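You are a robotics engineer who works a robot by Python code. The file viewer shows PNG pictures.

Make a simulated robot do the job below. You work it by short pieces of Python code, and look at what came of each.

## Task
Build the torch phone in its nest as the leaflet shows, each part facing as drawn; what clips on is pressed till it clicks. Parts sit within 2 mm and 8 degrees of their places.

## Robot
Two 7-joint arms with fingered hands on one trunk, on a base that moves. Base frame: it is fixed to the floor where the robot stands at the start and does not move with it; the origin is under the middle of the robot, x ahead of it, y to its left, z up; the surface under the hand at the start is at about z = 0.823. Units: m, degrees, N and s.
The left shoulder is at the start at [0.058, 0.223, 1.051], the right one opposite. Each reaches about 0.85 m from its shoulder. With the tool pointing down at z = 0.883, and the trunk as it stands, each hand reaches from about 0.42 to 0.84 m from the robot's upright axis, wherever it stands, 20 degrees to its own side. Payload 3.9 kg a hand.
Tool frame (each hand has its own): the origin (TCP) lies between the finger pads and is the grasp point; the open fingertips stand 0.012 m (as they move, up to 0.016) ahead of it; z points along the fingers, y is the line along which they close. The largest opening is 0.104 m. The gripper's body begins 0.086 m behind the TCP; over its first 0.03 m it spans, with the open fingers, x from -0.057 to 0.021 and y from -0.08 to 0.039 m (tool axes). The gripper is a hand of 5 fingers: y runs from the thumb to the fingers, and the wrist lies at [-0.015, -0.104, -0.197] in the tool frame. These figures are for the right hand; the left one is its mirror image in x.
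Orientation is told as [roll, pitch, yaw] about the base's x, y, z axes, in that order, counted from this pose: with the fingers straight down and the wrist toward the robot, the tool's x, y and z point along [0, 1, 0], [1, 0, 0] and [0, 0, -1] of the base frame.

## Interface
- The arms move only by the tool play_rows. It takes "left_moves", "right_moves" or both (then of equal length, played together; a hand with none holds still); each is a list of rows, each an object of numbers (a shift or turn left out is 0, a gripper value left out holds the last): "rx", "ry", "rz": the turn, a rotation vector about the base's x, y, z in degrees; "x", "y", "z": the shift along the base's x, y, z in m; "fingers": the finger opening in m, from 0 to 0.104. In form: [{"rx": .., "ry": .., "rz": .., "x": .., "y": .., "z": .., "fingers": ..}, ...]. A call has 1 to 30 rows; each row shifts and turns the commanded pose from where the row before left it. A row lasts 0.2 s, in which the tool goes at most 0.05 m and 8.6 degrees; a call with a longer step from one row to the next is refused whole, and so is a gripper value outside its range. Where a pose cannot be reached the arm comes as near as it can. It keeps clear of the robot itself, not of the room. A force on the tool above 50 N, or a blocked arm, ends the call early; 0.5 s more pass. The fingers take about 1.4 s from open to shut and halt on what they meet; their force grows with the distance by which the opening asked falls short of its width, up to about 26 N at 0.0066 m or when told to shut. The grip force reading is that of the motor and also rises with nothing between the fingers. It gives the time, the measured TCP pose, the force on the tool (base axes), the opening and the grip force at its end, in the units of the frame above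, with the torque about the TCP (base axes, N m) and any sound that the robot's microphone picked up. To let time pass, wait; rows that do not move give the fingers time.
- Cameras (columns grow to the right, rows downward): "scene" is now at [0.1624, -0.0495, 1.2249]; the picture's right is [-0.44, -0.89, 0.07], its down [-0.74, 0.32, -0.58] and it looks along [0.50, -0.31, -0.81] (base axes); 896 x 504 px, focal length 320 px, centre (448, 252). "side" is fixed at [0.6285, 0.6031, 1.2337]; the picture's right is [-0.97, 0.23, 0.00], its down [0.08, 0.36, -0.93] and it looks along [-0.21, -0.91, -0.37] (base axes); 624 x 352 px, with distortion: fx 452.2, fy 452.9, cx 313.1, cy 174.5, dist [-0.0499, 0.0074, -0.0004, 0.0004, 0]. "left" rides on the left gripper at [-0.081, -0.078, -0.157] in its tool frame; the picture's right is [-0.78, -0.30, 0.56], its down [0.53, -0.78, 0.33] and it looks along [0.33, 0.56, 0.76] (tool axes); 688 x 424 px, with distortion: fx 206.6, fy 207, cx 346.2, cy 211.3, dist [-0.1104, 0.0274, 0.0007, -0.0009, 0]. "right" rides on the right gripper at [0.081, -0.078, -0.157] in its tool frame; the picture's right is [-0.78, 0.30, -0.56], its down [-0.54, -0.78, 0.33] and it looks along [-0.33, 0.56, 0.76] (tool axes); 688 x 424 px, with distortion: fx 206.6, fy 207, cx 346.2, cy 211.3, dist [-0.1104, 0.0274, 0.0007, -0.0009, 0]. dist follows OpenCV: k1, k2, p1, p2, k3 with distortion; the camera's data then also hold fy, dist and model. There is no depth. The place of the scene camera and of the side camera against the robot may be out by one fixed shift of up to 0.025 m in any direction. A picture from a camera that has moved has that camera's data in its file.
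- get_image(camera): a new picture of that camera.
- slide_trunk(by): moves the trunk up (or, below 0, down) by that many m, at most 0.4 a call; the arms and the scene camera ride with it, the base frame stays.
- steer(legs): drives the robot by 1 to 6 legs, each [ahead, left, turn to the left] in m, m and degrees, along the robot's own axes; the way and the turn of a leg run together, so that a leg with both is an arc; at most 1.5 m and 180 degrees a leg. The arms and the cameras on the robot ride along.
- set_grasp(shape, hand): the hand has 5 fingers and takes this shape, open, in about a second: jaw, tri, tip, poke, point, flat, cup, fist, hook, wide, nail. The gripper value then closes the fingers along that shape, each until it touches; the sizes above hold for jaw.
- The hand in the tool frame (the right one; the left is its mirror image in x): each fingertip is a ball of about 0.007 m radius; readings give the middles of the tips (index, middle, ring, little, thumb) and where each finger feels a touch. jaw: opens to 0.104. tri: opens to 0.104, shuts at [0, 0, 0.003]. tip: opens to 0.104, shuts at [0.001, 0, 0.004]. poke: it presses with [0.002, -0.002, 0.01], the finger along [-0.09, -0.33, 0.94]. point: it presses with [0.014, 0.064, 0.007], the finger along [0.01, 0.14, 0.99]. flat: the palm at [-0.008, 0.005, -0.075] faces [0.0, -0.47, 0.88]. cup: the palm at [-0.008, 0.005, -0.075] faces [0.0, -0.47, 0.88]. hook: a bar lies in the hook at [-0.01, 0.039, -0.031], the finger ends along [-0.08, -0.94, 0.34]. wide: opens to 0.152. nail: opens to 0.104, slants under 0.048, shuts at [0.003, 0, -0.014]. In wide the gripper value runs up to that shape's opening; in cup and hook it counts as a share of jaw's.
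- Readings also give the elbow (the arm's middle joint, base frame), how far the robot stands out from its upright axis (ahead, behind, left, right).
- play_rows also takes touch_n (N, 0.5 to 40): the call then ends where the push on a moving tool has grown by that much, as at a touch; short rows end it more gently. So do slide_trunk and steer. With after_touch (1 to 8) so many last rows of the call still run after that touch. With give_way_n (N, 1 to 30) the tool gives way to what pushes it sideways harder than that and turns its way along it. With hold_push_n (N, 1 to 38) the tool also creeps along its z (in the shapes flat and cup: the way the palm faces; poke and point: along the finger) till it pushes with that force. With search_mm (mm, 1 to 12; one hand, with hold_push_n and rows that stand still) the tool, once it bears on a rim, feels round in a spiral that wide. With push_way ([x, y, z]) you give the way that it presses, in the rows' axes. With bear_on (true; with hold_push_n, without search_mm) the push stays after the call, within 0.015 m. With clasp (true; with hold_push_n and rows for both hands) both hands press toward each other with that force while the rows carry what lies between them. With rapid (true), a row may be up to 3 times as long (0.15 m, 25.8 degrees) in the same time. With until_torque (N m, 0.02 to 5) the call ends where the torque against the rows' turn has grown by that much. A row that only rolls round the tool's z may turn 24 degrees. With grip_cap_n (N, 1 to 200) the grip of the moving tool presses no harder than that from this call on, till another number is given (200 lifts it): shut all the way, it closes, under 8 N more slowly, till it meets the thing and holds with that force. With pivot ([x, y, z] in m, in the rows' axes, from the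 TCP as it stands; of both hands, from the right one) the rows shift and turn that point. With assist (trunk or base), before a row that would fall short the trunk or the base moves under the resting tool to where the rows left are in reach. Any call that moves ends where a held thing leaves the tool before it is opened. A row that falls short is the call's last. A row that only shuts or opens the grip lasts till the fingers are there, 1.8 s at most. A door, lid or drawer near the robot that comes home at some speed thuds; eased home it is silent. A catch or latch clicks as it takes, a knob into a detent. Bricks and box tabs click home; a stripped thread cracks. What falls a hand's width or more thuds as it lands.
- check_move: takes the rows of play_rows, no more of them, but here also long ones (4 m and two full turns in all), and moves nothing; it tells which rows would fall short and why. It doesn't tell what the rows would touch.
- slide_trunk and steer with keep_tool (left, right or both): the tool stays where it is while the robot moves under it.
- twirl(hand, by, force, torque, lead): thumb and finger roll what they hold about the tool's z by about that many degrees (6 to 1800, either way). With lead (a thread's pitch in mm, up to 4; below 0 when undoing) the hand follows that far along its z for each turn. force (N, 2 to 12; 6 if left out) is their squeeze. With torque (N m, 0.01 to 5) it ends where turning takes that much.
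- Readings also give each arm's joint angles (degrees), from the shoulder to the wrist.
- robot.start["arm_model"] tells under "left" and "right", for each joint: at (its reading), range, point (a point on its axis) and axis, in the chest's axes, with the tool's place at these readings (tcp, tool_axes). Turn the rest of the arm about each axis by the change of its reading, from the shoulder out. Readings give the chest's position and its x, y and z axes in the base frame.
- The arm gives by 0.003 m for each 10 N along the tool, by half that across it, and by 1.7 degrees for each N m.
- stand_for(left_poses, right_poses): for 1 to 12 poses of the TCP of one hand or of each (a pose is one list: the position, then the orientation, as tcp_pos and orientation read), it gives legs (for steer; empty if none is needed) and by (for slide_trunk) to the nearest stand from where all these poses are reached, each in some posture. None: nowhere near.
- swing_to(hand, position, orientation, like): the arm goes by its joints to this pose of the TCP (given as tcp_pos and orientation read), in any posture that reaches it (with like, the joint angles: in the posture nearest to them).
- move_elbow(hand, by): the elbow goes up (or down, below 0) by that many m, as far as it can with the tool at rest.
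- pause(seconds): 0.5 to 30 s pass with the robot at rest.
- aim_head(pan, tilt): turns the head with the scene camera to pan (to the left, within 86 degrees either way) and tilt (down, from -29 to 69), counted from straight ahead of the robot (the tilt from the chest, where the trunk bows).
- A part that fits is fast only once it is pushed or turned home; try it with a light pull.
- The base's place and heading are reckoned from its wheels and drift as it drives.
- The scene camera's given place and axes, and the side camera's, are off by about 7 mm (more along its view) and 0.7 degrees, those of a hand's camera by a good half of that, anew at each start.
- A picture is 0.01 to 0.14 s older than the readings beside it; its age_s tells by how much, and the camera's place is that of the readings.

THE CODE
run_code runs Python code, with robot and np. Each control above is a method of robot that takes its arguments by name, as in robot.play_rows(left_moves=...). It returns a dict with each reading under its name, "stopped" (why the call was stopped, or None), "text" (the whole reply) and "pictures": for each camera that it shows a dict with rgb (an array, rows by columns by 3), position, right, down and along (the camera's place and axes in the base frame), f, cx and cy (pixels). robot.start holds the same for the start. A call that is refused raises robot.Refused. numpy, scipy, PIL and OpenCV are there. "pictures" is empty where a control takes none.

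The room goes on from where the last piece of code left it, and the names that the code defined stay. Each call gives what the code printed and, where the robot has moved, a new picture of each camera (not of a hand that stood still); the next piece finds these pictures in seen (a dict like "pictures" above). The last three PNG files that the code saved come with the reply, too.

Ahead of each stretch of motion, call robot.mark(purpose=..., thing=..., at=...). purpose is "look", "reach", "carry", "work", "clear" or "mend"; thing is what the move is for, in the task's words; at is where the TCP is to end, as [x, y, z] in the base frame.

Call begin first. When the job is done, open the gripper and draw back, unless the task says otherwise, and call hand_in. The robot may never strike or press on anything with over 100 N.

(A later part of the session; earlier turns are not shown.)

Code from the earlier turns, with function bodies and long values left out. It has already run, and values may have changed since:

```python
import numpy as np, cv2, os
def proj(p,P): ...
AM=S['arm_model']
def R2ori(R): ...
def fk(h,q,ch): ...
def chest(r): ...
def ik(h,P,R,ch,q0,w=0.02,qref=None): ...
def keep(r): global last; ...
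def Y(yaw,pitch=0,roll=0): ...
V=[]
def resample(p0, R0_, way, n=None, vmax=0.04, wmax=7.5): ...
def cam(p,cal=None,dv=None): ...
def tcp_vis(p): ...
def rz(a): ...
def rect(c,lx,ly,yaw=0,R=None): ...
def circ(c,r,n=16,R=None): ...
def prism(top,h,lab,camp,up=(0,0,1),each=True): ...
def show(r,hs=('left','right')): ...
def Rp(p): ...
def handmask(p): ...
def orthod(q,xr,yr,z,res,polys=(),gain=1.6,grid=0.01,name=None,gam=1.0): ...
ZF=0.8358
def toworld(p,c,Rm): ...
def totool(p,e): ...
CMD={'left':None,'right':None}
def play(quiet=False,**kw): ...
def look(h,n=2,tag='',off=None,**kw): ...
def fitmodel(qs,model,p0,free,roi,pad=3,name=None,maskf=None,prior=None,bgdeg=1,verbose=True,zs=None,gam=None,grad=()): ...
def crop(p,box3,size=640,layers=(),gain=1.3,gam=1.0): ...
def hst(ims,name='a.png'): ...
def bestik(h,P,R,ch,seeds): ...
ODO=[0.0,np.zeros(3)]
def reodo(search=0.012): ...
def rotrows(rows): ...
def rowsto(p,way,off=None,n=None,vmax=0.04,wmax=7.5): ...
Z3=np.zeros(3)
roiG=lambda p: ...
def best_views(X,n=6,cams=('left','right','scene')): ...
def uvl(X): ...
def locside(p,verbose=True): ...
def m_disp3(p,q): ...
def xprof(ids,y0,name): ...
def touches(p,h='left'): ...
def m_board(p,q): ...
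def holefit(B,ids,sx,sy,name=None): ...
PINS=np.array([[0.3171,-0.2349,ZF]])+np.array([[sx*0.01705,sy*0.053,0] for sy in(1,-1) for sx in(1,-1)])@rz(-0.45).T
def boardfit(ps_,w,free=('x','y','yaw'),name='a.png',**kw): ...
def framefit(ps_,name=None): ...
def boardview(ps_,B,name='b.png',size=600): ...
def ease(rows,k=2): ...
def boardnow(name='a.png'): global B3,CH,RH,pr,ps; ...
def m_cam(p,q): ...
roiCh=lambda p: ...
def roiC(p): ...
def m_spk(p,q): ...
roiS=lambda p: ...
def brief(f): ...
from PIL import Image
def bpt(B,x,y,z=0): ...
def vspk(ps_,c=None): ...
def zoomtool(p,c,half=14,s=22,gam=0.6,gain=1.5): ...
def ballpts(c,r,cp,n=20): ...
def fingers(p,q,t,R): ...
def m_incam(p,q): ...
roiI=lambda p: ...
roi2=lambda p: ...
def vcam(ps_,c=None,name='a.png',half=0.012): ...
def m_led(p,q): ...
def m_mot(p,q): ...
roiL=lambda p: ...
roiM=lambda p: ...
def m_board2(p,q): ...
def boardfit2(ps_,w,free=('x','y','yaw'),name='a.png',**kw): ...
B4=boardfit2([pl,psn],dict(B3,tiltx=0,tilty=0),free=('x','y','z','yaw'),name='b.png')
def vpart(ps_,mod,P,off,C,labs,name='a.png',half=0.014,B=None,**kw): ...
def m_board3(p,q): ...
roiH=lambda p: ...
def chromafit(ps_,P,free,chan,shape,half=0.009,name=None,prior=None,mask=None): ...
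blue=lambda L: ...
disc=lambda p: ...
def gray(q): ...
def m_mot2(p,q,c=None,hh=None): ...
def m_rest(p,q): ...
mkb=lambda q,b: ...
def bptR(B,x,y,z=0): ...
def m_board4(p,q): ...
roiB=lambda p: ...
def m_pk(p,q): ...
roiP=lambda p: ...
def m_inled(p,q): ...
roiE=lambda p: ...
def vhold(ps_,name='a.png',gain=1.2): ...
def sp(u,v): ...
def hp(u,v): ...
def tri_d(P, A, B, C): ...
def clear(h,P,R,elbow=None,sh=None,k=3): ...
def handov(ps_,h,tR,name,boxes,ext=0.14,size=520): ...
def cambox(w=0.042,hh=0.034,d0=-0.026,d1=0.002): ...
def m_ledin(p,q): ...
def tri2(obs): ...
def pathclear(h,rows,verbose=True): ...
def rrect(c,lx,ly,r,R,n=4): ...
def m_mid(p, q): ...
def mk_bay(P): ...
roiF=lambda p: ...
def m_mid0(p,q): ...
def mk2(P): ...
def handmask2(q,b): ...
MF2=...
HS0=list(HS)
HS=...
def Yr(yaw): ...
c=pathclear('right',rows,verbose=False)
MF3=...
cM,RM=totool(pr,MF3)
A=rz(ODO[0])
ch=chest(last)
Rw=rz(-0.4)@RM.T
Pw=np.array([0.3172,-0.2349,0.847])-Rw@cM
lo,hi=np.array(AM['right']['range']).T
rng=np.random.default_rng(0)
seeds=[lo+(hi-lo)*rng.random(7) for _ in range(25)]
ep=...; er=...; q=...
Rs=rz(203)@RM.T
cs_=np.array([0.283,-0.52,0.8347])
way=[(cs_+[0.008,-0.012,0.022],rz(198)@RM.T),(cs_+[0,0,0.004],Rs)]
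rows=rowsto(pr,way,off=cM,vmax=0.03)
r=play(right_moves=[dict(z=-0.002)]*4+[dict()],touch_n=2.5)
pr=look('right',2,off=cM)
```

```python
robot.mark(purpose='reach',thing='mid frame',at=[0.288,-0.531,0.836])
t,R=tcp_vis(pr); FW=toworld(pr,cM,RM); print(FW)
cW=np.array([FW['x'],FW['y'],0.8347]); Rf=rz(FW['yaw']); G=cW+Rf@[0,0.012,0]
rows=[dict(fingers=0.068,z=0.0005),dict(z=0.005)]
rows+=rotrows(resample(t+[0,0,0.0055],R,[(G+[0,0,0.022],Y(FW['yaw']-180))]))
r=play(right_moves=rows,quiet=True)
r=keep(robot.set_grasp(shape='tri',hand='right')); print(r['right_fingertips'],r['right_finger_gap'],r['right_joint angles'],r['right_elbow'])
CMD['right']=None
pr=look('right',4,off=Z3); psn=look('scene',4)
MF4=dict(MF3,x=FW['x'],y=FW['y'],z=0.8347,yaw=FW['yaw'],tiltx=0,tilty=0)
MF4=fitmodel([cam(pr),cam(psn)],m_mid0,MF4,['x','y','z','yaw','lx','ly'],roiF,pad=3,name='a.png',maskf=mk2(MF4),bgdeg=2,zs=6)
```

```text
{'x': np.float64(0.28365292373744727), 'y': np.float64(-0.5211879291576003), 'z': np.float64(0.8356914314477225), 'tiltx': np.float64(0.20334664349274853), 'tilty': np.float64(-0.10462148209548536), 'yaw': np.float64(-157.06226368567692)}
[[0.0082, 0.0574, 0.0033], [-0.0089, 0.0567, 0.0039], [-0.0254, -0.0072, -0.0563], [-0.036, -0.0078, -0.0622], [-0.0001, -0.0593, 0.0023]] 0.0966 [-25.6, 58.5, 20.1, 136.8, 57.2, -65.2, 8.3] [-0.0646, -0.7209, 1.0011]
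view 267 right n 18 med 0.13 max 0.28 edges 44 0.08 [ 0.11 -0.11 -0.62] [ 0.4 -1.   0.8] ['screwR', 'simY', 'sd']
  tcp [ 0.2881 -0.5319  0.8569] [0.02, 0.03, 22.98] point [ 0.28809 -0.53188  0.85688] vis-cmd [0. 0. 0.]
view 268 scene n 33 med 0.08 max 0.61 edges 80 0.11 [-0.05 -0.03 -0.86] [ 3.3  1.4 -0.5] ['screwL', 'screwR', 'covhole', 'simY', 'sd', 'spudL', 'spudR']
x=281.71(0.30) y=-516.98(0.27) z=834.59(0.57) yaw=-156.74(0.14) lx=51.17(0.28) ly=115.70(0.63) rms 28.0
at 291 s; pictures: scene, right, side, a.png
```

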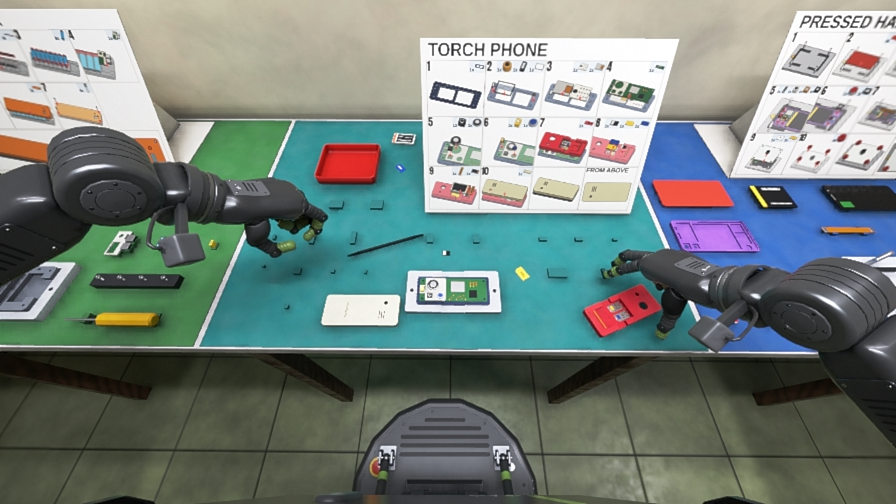

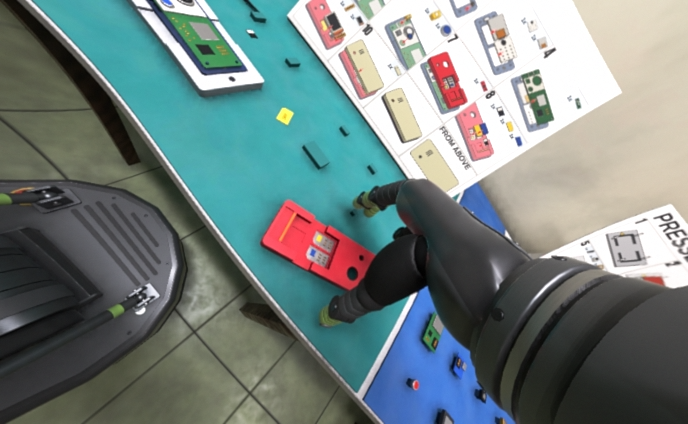

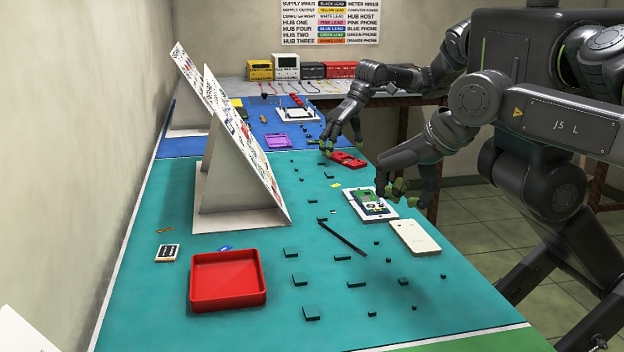

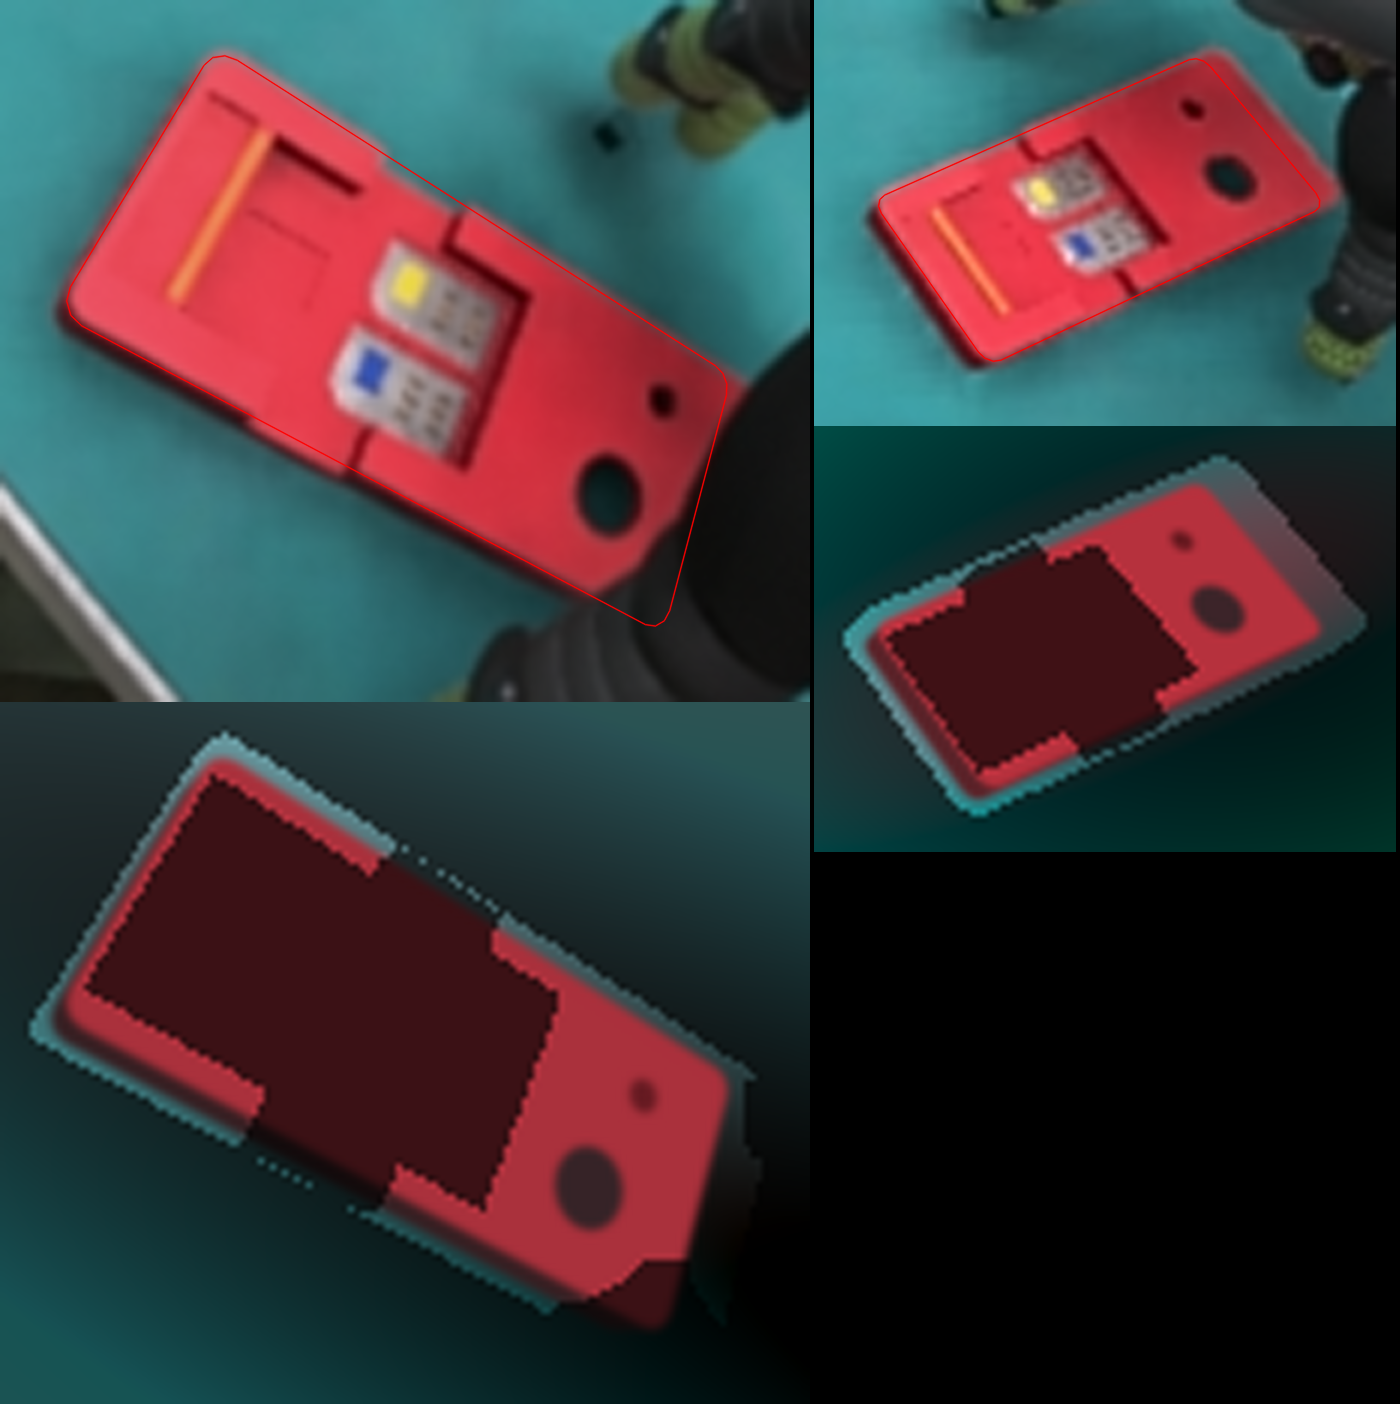

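```python
pr=look('right',10,off=Z3); psn=look('scene',10)
MF4=dict(MF3,x=0.2832,y=-0.5205,z=0.8347,yaw=-156.8,tiltx=0,tilty=0)
MF4=fitmodel([cam(pr),cam(psn)],m_mid0,MF4,['x','y','z','yaw','lx','ly','hx1','hy1','hx2','hy2','rc'],roiF,pad=3,name='a.png',maskf=mk2(MF4),bgdeg=2,zs=6,grad=('r',))
def midview(p,P,dz=0.0,res=0.00014,gain=1.0,gam=1.0,grid=0.005,ext=(0.03,-0.066,0.02),polys=(),chan=None):
    R=Rp(P); c=np.array([P['x'],P['y'],P['z']])+R[:,2]*dz; q=cam(p) if 'rd' in p and 'position' in p and not p.get('isq') else p
    xs=np.arange(ext[0],-ext[0],-res); ys=np.arange(ext[2],ext[1],-res); X,Yy=np.meshgrid(xs,ys,indexing='ij')
    W=c+X[...,None]*R[:,0]+Yy[...,None]*R[:,1]; uv=proj(q,W.reshape(-1,3)).reshape(X.shape+(2,)).astype(np.float32)
    im=cv2.remap(q['rgbf'].astype(np.float32),uv[...,0],uv[...,1],cv2.INTER_CUBIC)
    im=np.clip(255*(np.clip(im,0,255)/255.)**gam*gain,0,255).astype(np.uint8).copy()
    if grid:
        for x in np.arange(-0.03,0.031,grid):
            for y in np.arange(-0.07,0.071,grid):
                big=abs(round(x/0.01)-x/0.01)<1e-6 and abs(round(y/0.01)-y/0.01)<1e-6
                cv2.circle(im,(int(round((ext[2]-y)/res)),int(round((ext[0]-x)/res))),2 if big else 1,(0,255,255) if abs(x)<1e-6 or abs(y)<1e-6 else (255,255,0),-1)
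    for pl_ in polys:
        u=np.array([[(ext[2]-b)/res,(ext[0]-a)/res] for a,b in pl_]); cv2.polylines(im,[np.round(u*16).astype(np.int32)],True,(0,0,255),1,cv2.LINE_AA,4)
    return im
Image.fromarray(np.vstack([np.hstack([midview(pr,MF4,0),midview(pr,MF4,-0.005)]),np.hstack([midview(V[265],MF3,0),midview(V[265],MF3,-0.005)])])).save('b.png')
```

```text
view 269 right n 18 med 0.13 max 0.29 edges 44 0.09 [ 0.11 -0.11 -0.63] [ 0.4 -1.   0.8] ['screwR', 'simY', 'sd']
  tcp [ 0.2881 -0.5319  0.8569] [0.02, 0.03, 22.97] point [ 0.28808 -0.53187  0.85689] vis-cmd [-0.  0.  0.]
view 270 scene n 34 med 0.08 max 0.59 edges 80 0.11 [-0.05 -0.02 -0.86] [ 3.3  1.4 -0.5] ['screwL', 'screwR', 'covhole', 'simY', 'sd', 'spudL', 'spudR']
x=283.51(0.10) y=-520.07(0.13) z=834.14(0.16) yaw=-157.03(0.05) lx=51.48(0.09) ly=123.30(0.30) hx1=8.19(0.14) hy1=35.89(0.18) hx2=-13.03(0.21) hy2=40.78(0.24) rc=4.97(0.25) rms 12.5
at 291 s; pictures: a.png, b.png
```

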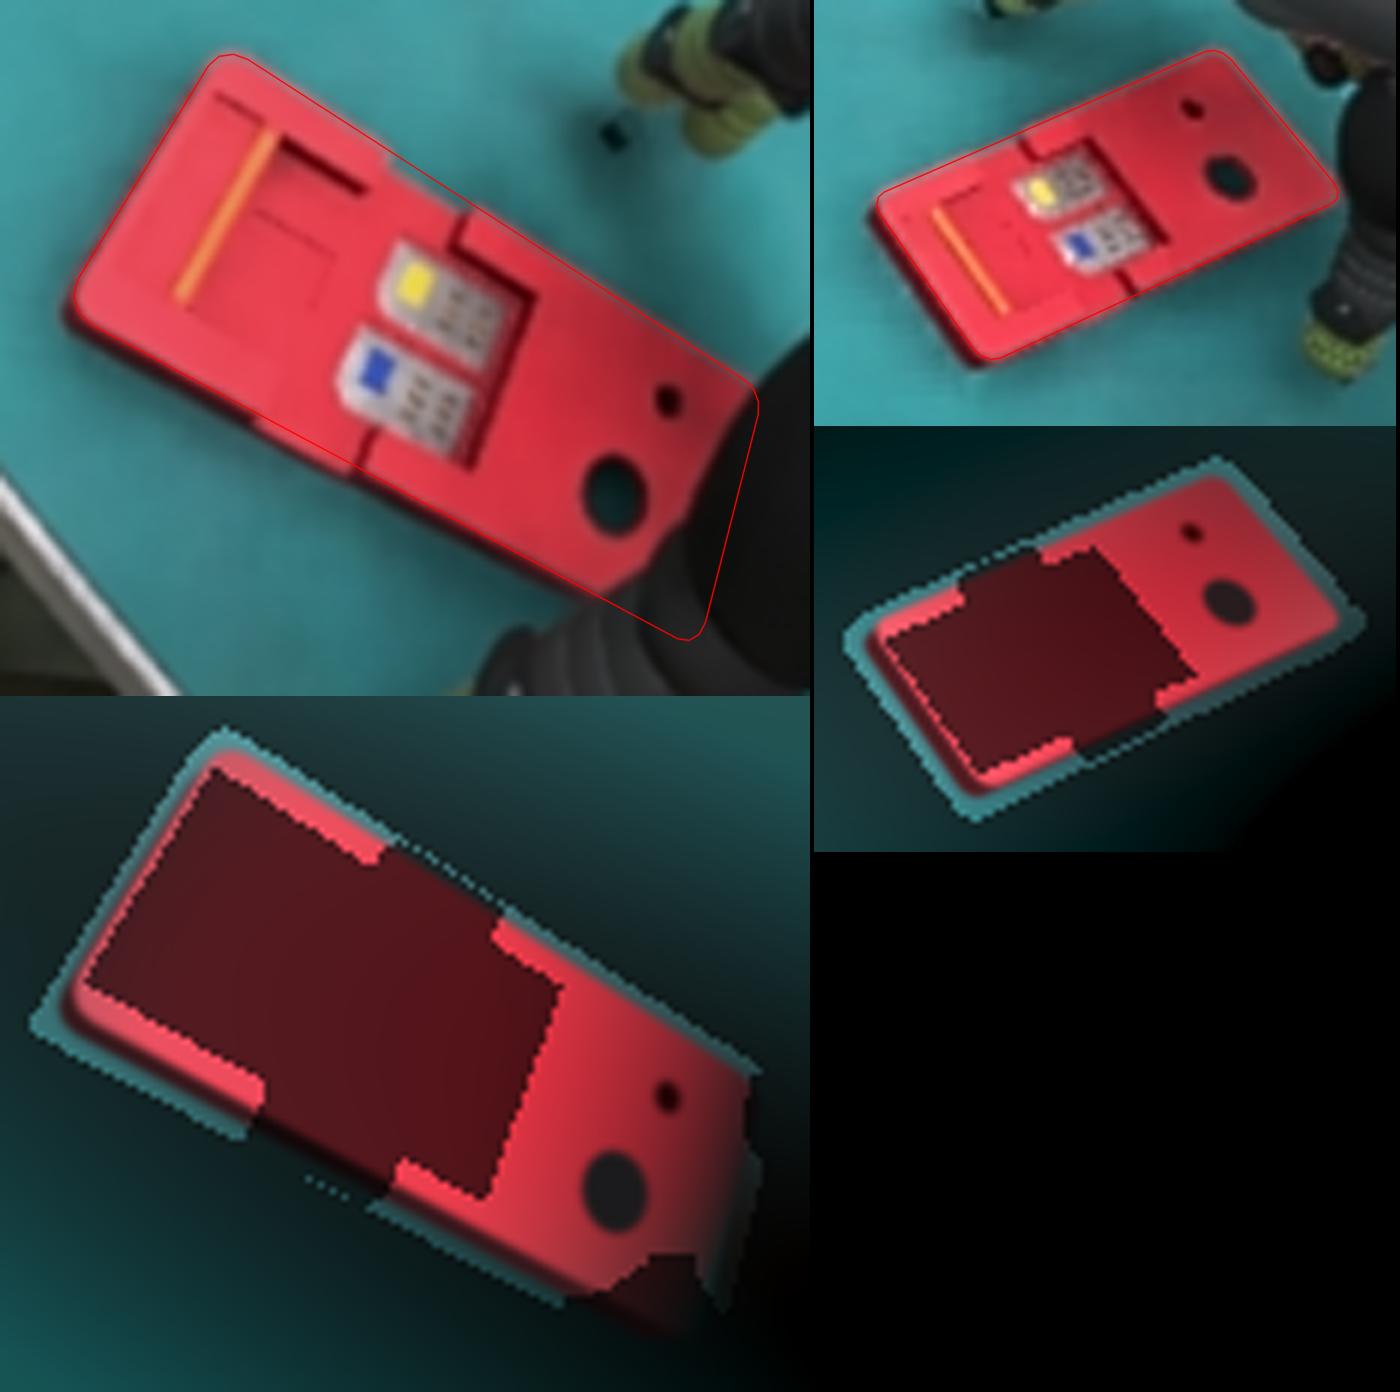

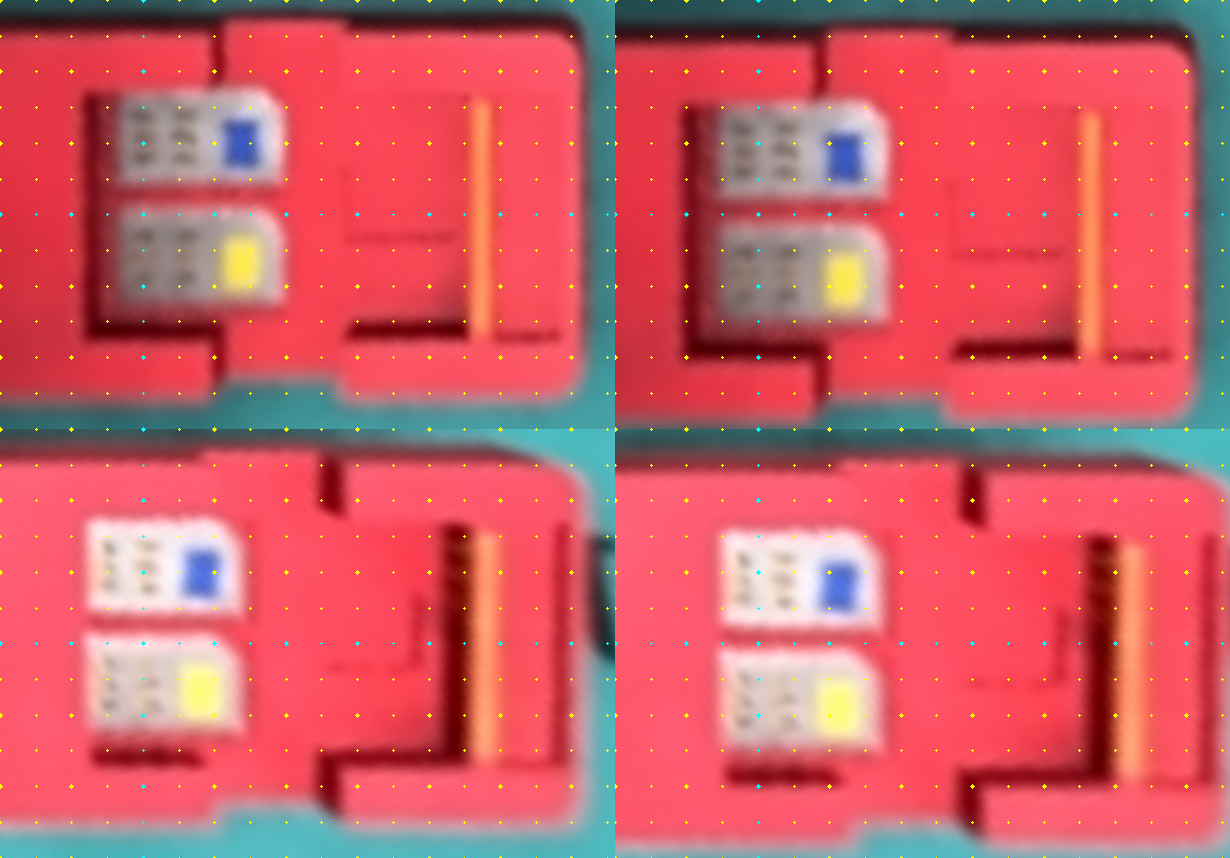

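```python
Rf=rz(MF4['yaw']); G=np.array([MF4['x'],MF4['y'],0.8354])+Rf@[0,0.008,0]; Rg=Y(MF4['yaw']+180)
rows=rowsto(pr,[(G+[0,0,0.012],Rg,0.064),(G,Rg)],off=Z3,vmax=0.0075)+[dict()]
r=play(right_moves=rows,touch_n=3)
r=play(right_moves=[dict(fingers=0.0)],grip_cap_n=20)
print(r['right_fingertips'])
pr=look('right',4,off=Z3); psn=look('scene',4); print(touches(pr,'right'))
MF5=fitmodel([cam(pr),cam(psn)],m_mid,dict(MF4,h=MF4['z']-0.8236),['x','y','z','yaw','tiltx','tilty'],roiF,pad=3,name='a.png',maskf=mk2(MF4),bgdeg=2,zs=6,grad=('r',))
```

```text
t=292.8 stopped=None
 right pos [0.2876, -0.523, 0.8352] ori [0.1, 0.1, 23.5] F [-0.7, -0.1, 0.0] meanF None gap 0.0614 grip 0.2
   tips [0.0077, 0.0391, 0.0045] [-0.0004, -0.0359, 0.0028] touch [[0.0127, 0.0415, 0.0125], None, None, None, None]
t=294.3 stopped=None
 right pos [0.2875, -0.523, 0.8349] ori [0.1, 0.1, 23.5] F [1.1, 0.4, 0.0] meanF [0.3, 0.06, 0.53] gap 0.0439 grip 20.1
   tips [0.0086, 0.0306, 0.0043] [-0.0001, -0.0314, 0.0029] touch [[0.009, 0.0243, 0.0039], [-0.0091, 0.0245, 0.004], None, None, [-0.0002, -0.0258, 0.0025]]
[[0.0086, 0.0306, 0.0043], [-0.009, 0.0293, 0.0045], [-0.0242, -0.0067, -0.0593], [-0.0362, -0.0068, -0.0655], [-0.0001, -0.0314, 0.0029]]
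view 271 right n 15 med 0.18 max 0.33 edges 40 0.09 [ 0.1  -0.1  -0.76] [ 0.6 -2.   1.2] ['screwR', 'simY', 'sd']
  tcp [ 0.2863 -0.5269  0.8352] [0.01, 0.0, 22.94] point [ 0.2863  -0.52692  0.83525] vis-cmd [-0.3  0.5 -0.1]
view 272 scene n 33 med 0.08 max 0.60 edges 80 0.11 [-0.05 -0.03 -0.86] [ 3.3  1.3 -0.5] ['screwL', 'screwR', 'covhole', 'simY', 'sd', 'spudL', 'spudR']
[[305.2, -509.2, 831.3], [312.4, -525.8, 831.2], None, None, [262.6, -537.2, 832.8]]
x=283.85(0.08) y=-519.19(0.04) z=834.24(0.16) yaw=-157.44(0.08) tiltx=-0.43(0.14) tilty=-0.08(0.21) rms 13.0
at 294 s; pictures: scene, right, side, a.png
```

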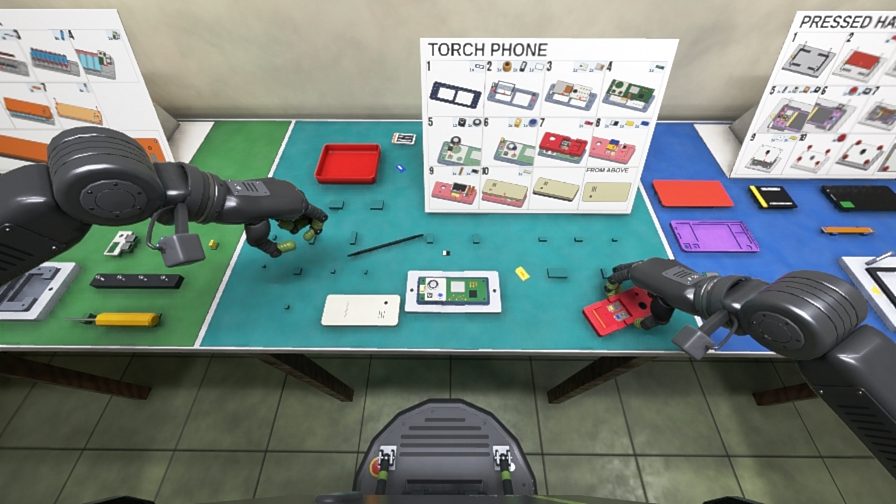

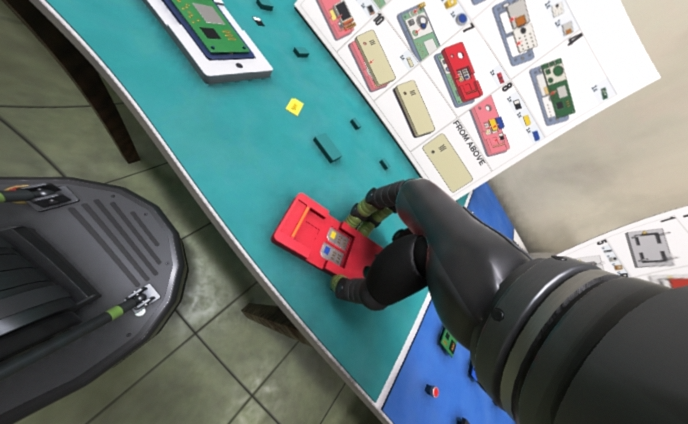

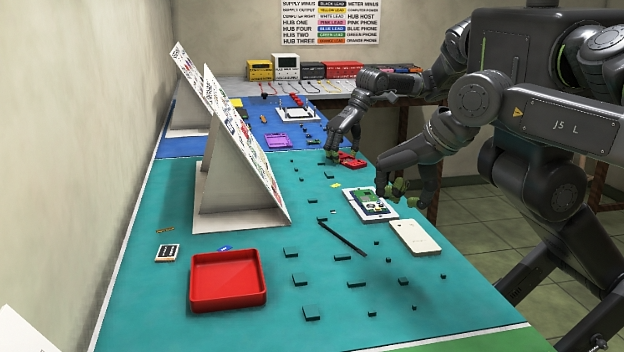

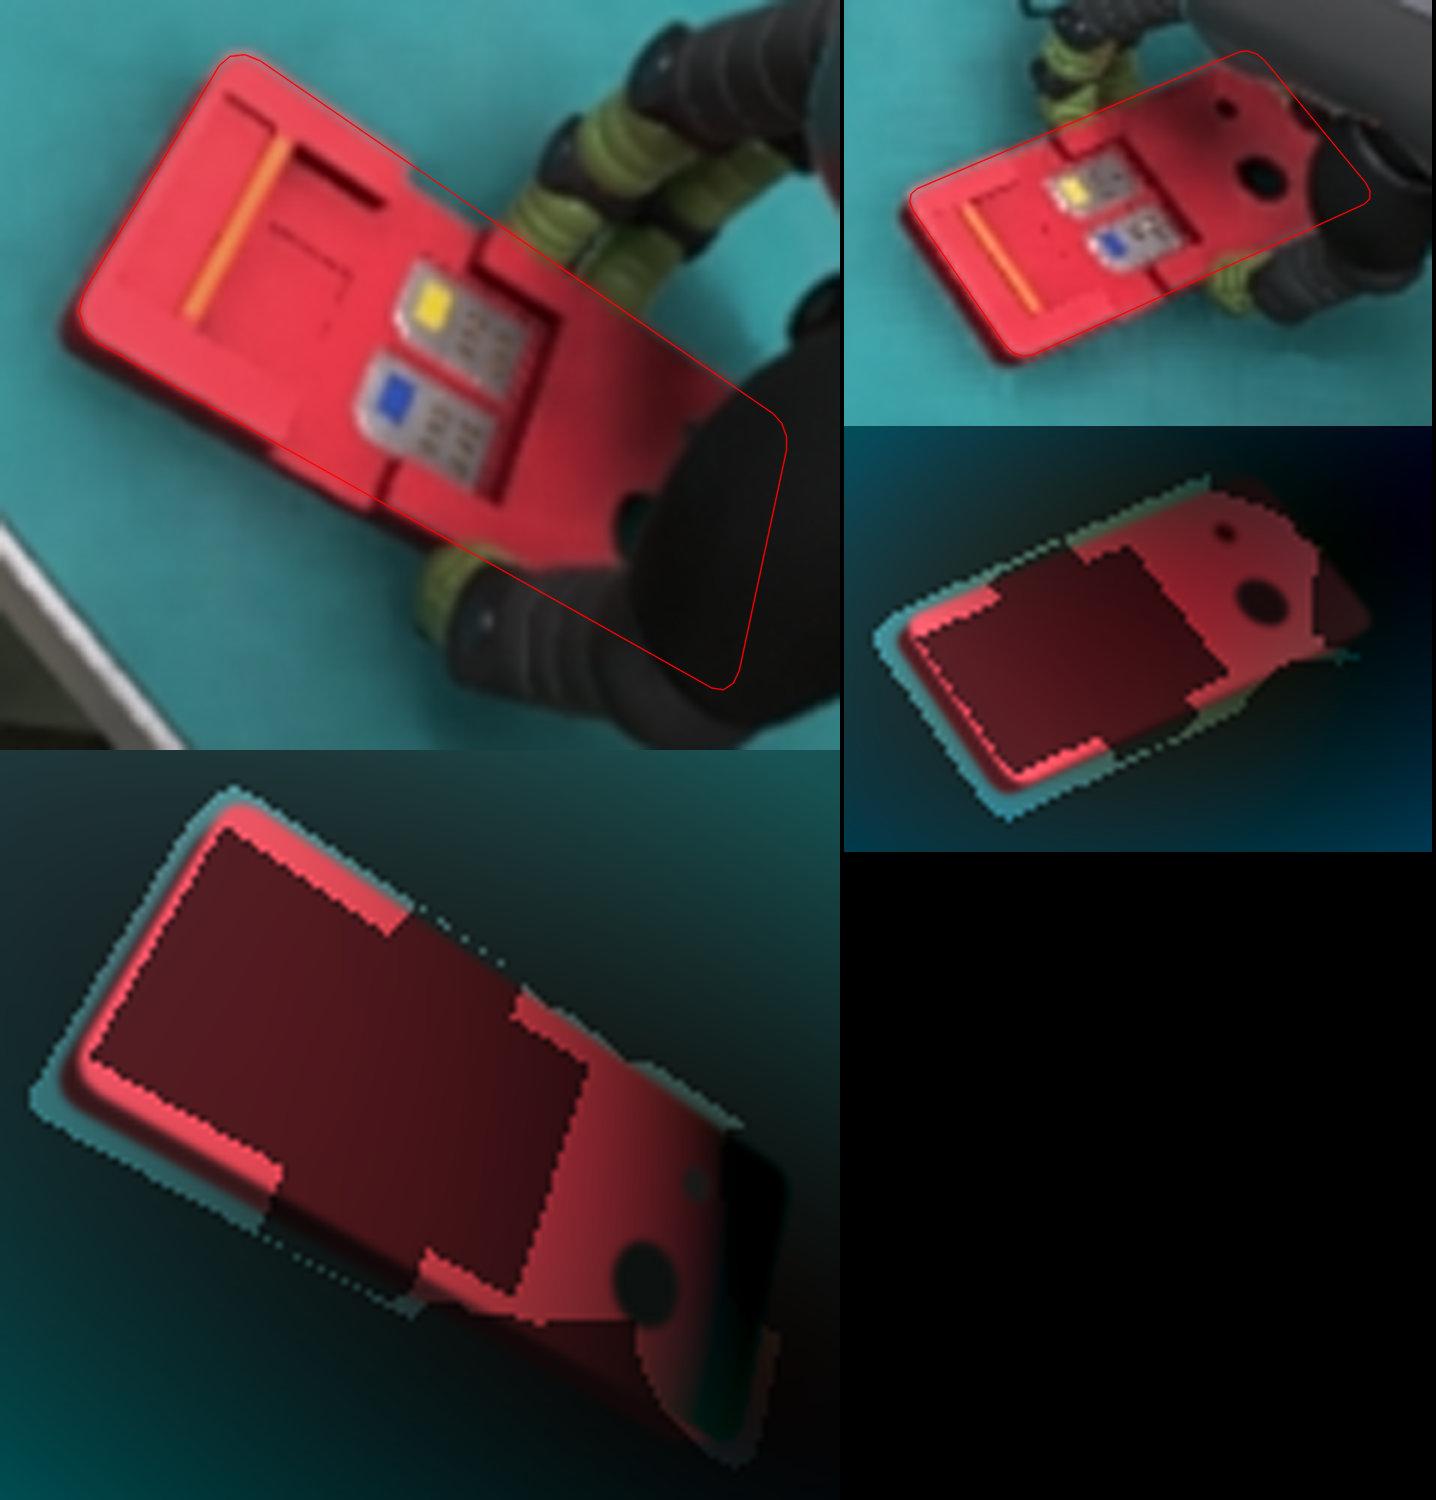

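```python
MF5.update(tiltx=0,tilty=0); cM,RM=totool(pr,MF5); print(np.round(cM*1e3,2))
def m_front(p,q):
    c=np.array([p['x'],p['y'],p['z']]); R=Rp(p); cp=q['position']
    L=[('gap',rrect([p['gx'],p['gy'],0.8337],p['glx'],p['gly'],0.005,rz(-0.4)),None)]
    L+=prism(rrect(c,p['lx'],p['ly'],p['rc'],R),p['z']-0.8337,'b',cp,each=False)
    return L
def mk_front(q,b):
    m=np.zeros((b[3]-b[1],b[2]-b[0]),np.uint8)
    for poly in(np.vstack([rect([0.3164,-0.2353,0.8365],0.0445,0.116,-0.3),rect([0.3164,-0.2353,0.8385],0.0445,0.116,-0.3)]),np.vstack([rect([0.3164,-0.2,0.8385],0.0435,0.047,-0.3),rect([0.3164,-0.2,0.842],0.0435,0.047,-0.3)]),np.vstack([rect([0.3172,-0.2345,0.8337],0.09,0.043),rect([0.3172,-0.2345,0.829],0.09,0.043)])):
        cv2.fillConvexPoly(m,cv2.convexHull(np.round((proj(q,poly)-b[:2])*16).astype(np.int32)),1,shift=4)
    m=m>0
    if q['cam'] in('left','right'): m|=(handmask(q)[b[1]:b[3],b[0]:b[2]]>0)
    return m
FF=dict(x=0.3168,y=-0.235,z=ZF,yaw=-0.4,lx=0.052,ly=0.124,rc=0.005,gx=0.3171,gy=-0.2349,glx=0.05,gly=0.12,blur=1.0)
roiFF=lambda p:rect([p['x'],p['y'],0.835],0.056,0.128,p['yaw'])
FF=fitmodel([cam(V[i]) for i in(252,255,254,231,270)],m_front,FF,['x','y','z','yaw','lx','ly','rc'],roiFF,pad=1,name='a.png',maskf=mk_front,bgdeg=1,zs=5)
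print(PINS)
```

```text
[8.07 0.76 1.01]
x=316.82(0.02) y=-234.89(0.02) z=834.55(0.08) yaw=-0.35(0.02) lx=53.89(0.06) ly=125.70(0.06) rc=3.73(0.14) rms 9.6
[[ 0.33456573 -0.18203554  0.8358    ]
 [ 0.30046678 -0.18176773  0.8358    ]
 [ 0.33373322 -0.28803227  0.8358    ]
 [ 0.29963427 -0.28776446  0.8358    ]]
at 294 s; pictures: none, as the robot has not moved
```

```python
def m_pins(p,q):
    L=[]; cp=q['position']
    for sx in(-1,1):
        for sy in(-1,1):
            hc=bpt(B4,sx*0.01705+0.00015,sy*0.053+0.0003); L.append(('h',circ(hc,0.0019,10),None))
            c=np.array([p['x'],p['y'],p['z']])+rz(p['yaw'])@[sx*p['ax'],sy*p['ay'],0]
            L+=[('p',l[1],None) for l in prism(circ(c,p['r'],10),p['z']-0.8383,'p',cp,each=False)]
    return L
def mk_pins(q,b):
    m=np.zeros((b[3]-b[1],b[2]-b[0]),np.uint8)
    for sx in(-1,1):
        for sy in(-1,1):
            poly=np.vstack([circ(bpt(B4,sx*0.017,sy*0.053,0),0.0036,10),circ(bpt(B4,sx*0.017,sy*0.053,0.002),0.0026,10)])
            cv2.fillConvexPoly(m,cv2.convexHull(np.round((proj(q,poly)-b[:2])*16).astype(np.int32)),1,shift=4)
    m=m==0
    if q['cam'] in('left','right'): m|=(handmask(q)[b[1]:b[3],b[0]:b[2]]>0)
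    return m
PN=dict(x=0.3165,y=-0.235,z=0.8400,yaw=-0.4,ax=0.01705,ay=0.053,r=0.0014,blur=1.0)
PN=fitmodel([gray(cam(V[i])) for i in(252,255,254,231,270,256,237,269)],m_pins,PN,['x','y','z','yaw','ax','ay'],roiFF,pad=1,maskf=mk_pins,bgdeg=1)
q=cam(V[255]); ims=[orthod(cam(V[i]),(0.283,0.351),(-0.305,-0.165),ZF,0.00016,gain=1.6,gam=0.7,grid=0,polys=[rrect([PN['x'],PN['y'],ZF],0.0515,0.1233,0.005,rz(PN['yaw']))]) for i in(255,256,252,269)]
Image.fromarray(np.vstack([np.hstack(ims[:2]),np.hstack(ims[2:])])).save('a.png')
```

```text
x=317.05(0.21) y=-235.10(0.22) z=839.32(0.32) yaw=-0.53(0.17) ax=16.88(0.16) ay=52.86(0.18) rms 19.3
at 294 s; pictures: a.png
```

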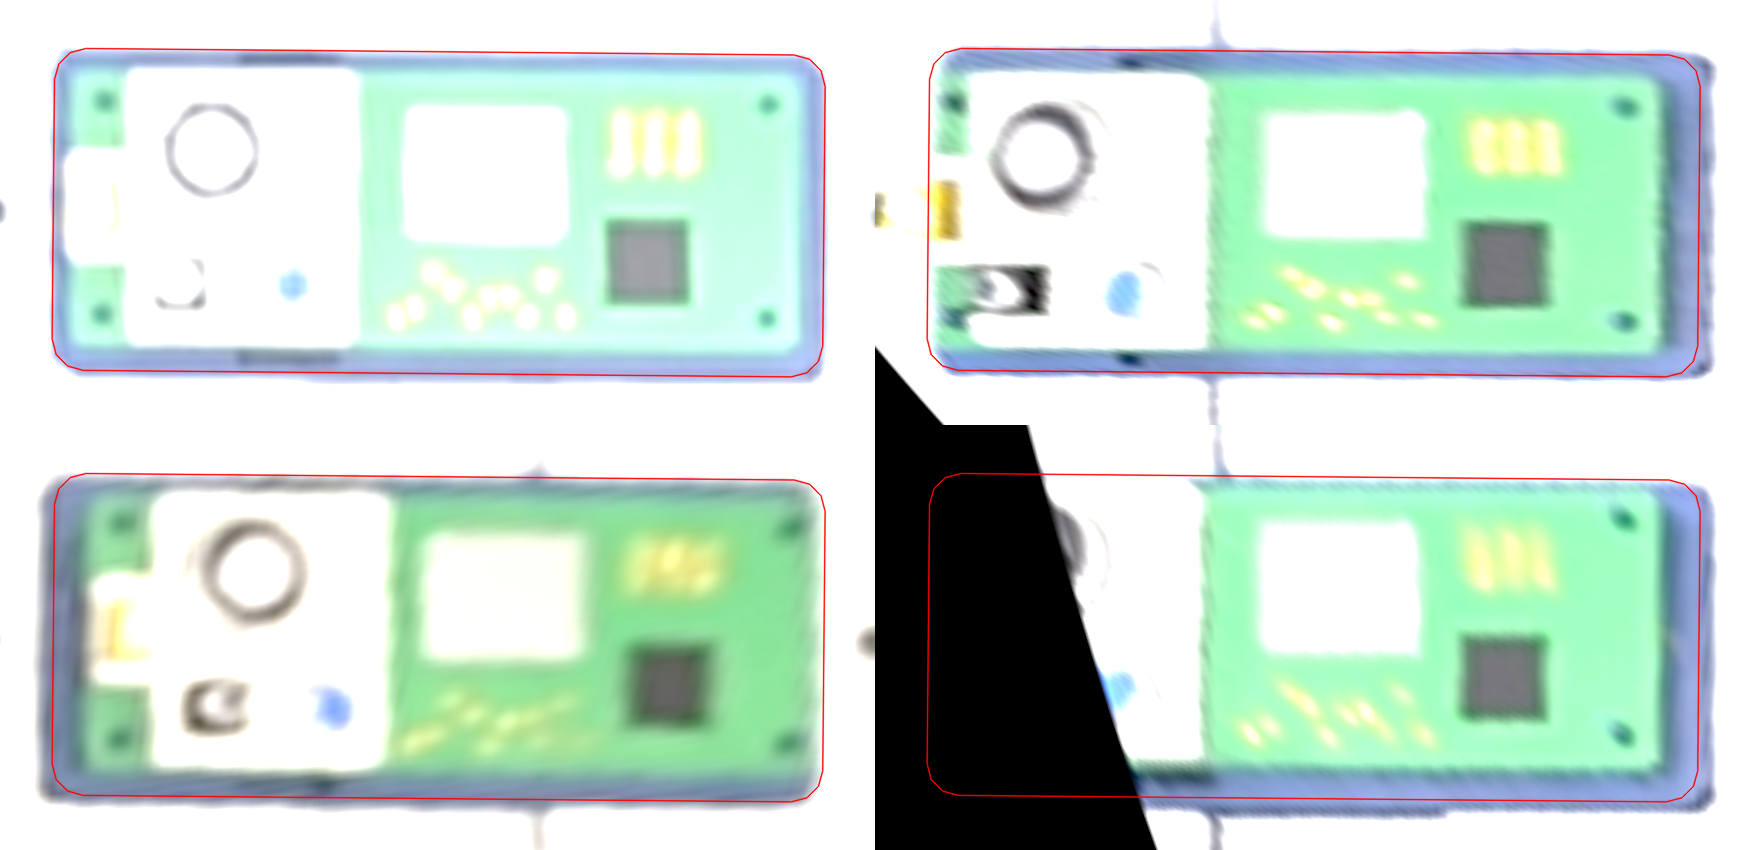

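```python
robot.mark(purpose='carry',thing='mid frame',at=[0.317,-0.227,0.847])
FR=np.array([0.3168,-0.2350]); HM=MF4['z']-0.8236; print(HM)
def Rfm(yaw): return rz(yaw)@RM.T
t,R=tcp_vis(pr); c0=t+R@cM
way=[(c0+[0,0,0.016],Rfm(204)),(c0+[0.02,0.05,0.038],Rfm(240)),([0.325,-0.33,0.878],Rfm(300)),([FR[0]+0.002,FR[1]-0.015,0.872],Rfm(350)),([FR[0],FR[1],0.847+HM],Rfm(359.6))]
rows=ease(rowsto(pr,way,off=cM,vmax=0.03,wmax=8.2)); print(len(rows))
rr=robot.check_move(right_moves=rows); print(rr['text'])
```

```text
0.0105402568608145
22
every row is in reach
right fingertips at the last pose, as now bent (base frame): [[0.284, -0.233, 0.854], [0.284, -0.215, 0.854], [0.32, -0.198, 0.918], [0.32, -0.187, 0.924], [0.345, -0.223, 0.855]]
at 294 s; pictures: scene, side
```

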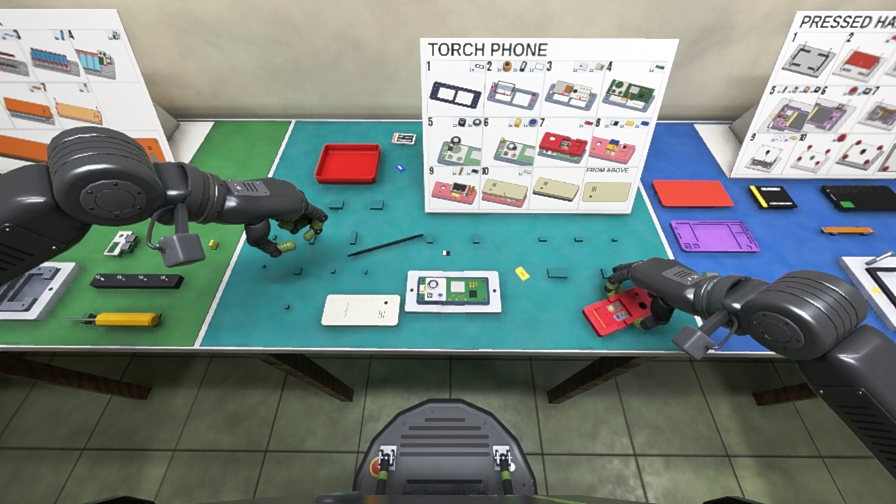

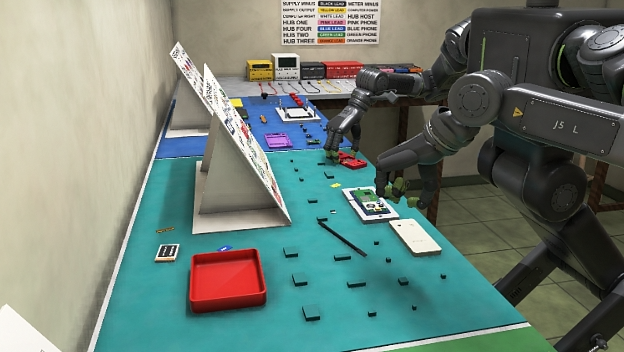

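```python
r=play(right_moves=rows+[dict()]); print(r['right_joint angles'],r['right_elbow'])
pr=look('right',5,off=cM); psn=look('scene',5); pl=look('left',4,off=Z3)
def vmid(ps_,P,name='a.png',size=620):
    bxm=np.vstack([rect([0.317,-0.235,0.834],0.075,0.15),rect([0.317,-0.235,P['z']],0.06,0.135)]); Rm=Rp(P); c=np.array([P['x'],P['y'],P['z']])
    L=[('a',rrect(c,P['lx'],P['ly'],P['rc'],Rm),None),('a',rrect(c-Rm[:,2]*HM,P['lx'],P['ly'],P['rc'],Rm),None)]
    hst([crop(p,bxm,gam=0.75,gain=1.1,size=size,layers=L) for p in ps_],name)
MF6=dict(MF5); MF6.update(toworld(pr,cM,RM)); print({k:round(float(MF6[k]),4) for k in('x','y','z','yaw','tiltx','tilty')})
vmid([pr,psn,pl],MF6,size=540)
```

```text
t=300.1 stopped=None
 right pos [0.3145, -0.2246, 0.8574] ori [0.1, 0.0, -179.5] F [-1.3, 0.7, -1.5] meanF None gap 0.0433 grip 20.4
   tips [0.0086, 0.0306, 0.0043] [-0.0001, -0.0314, 0.0029] touch [[0.0088, 0.0251, 0.0043], [-0.0081, 0.0247, 0.0035], None, None, [0.0004, -0.0259, 0.0027]]
[74.8, 13.0, -83.3, 85.0, 107.7, -102.0, -104.8] [0.3063, -0.4923, 1.0578]
view 273 right n 4 med 0.33 max 0.69 edges 42 0.17 [-0.21  0.05 -0.54] [ 0.6 -6.3  0.9] ['screwR', 'simY', 'sd', 'spudR']
  tcp [ 0.3183 -0.228   0.8586] [0.33, -0.06, -179.89] point [ 0.31751 -0.23609  0.85762] vis-cmd [ 4.9 -1.  -0.1]
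view 274 scene n 13 med 0.09 max 0.36 edges 70 0.14 [-0.05 -0.   -0.85] [ 3.4  1.4 -0.2] ['screwL', 'covhole', 'simY', 'spudL']
view 275 left n 19 med 0.09 max 0.28 edges 42 0.10 [-0.06 -0.07 -0.79] [ 5.3 -2.6 -0.6] ['screwL', 'covhole', 'covgrill', 'sd', 'spudL', 'spudR']
  tcp [3.499e-01 1.000e-04 9.282e-01] [-0.08, -0.24, -49.71] point [3.4990e-01 5.0000e-05 9.2819e-01] vis-cmd [0. 0. 0.]
{'x': 0.3175, 'y': -0.2361, 'z': 0.8576, 'yaw': -0.2646, 'tiltx': -0.3271, 'tilty': 0.0587}
at 300 s; pictures: scene, right, side, a.png
```

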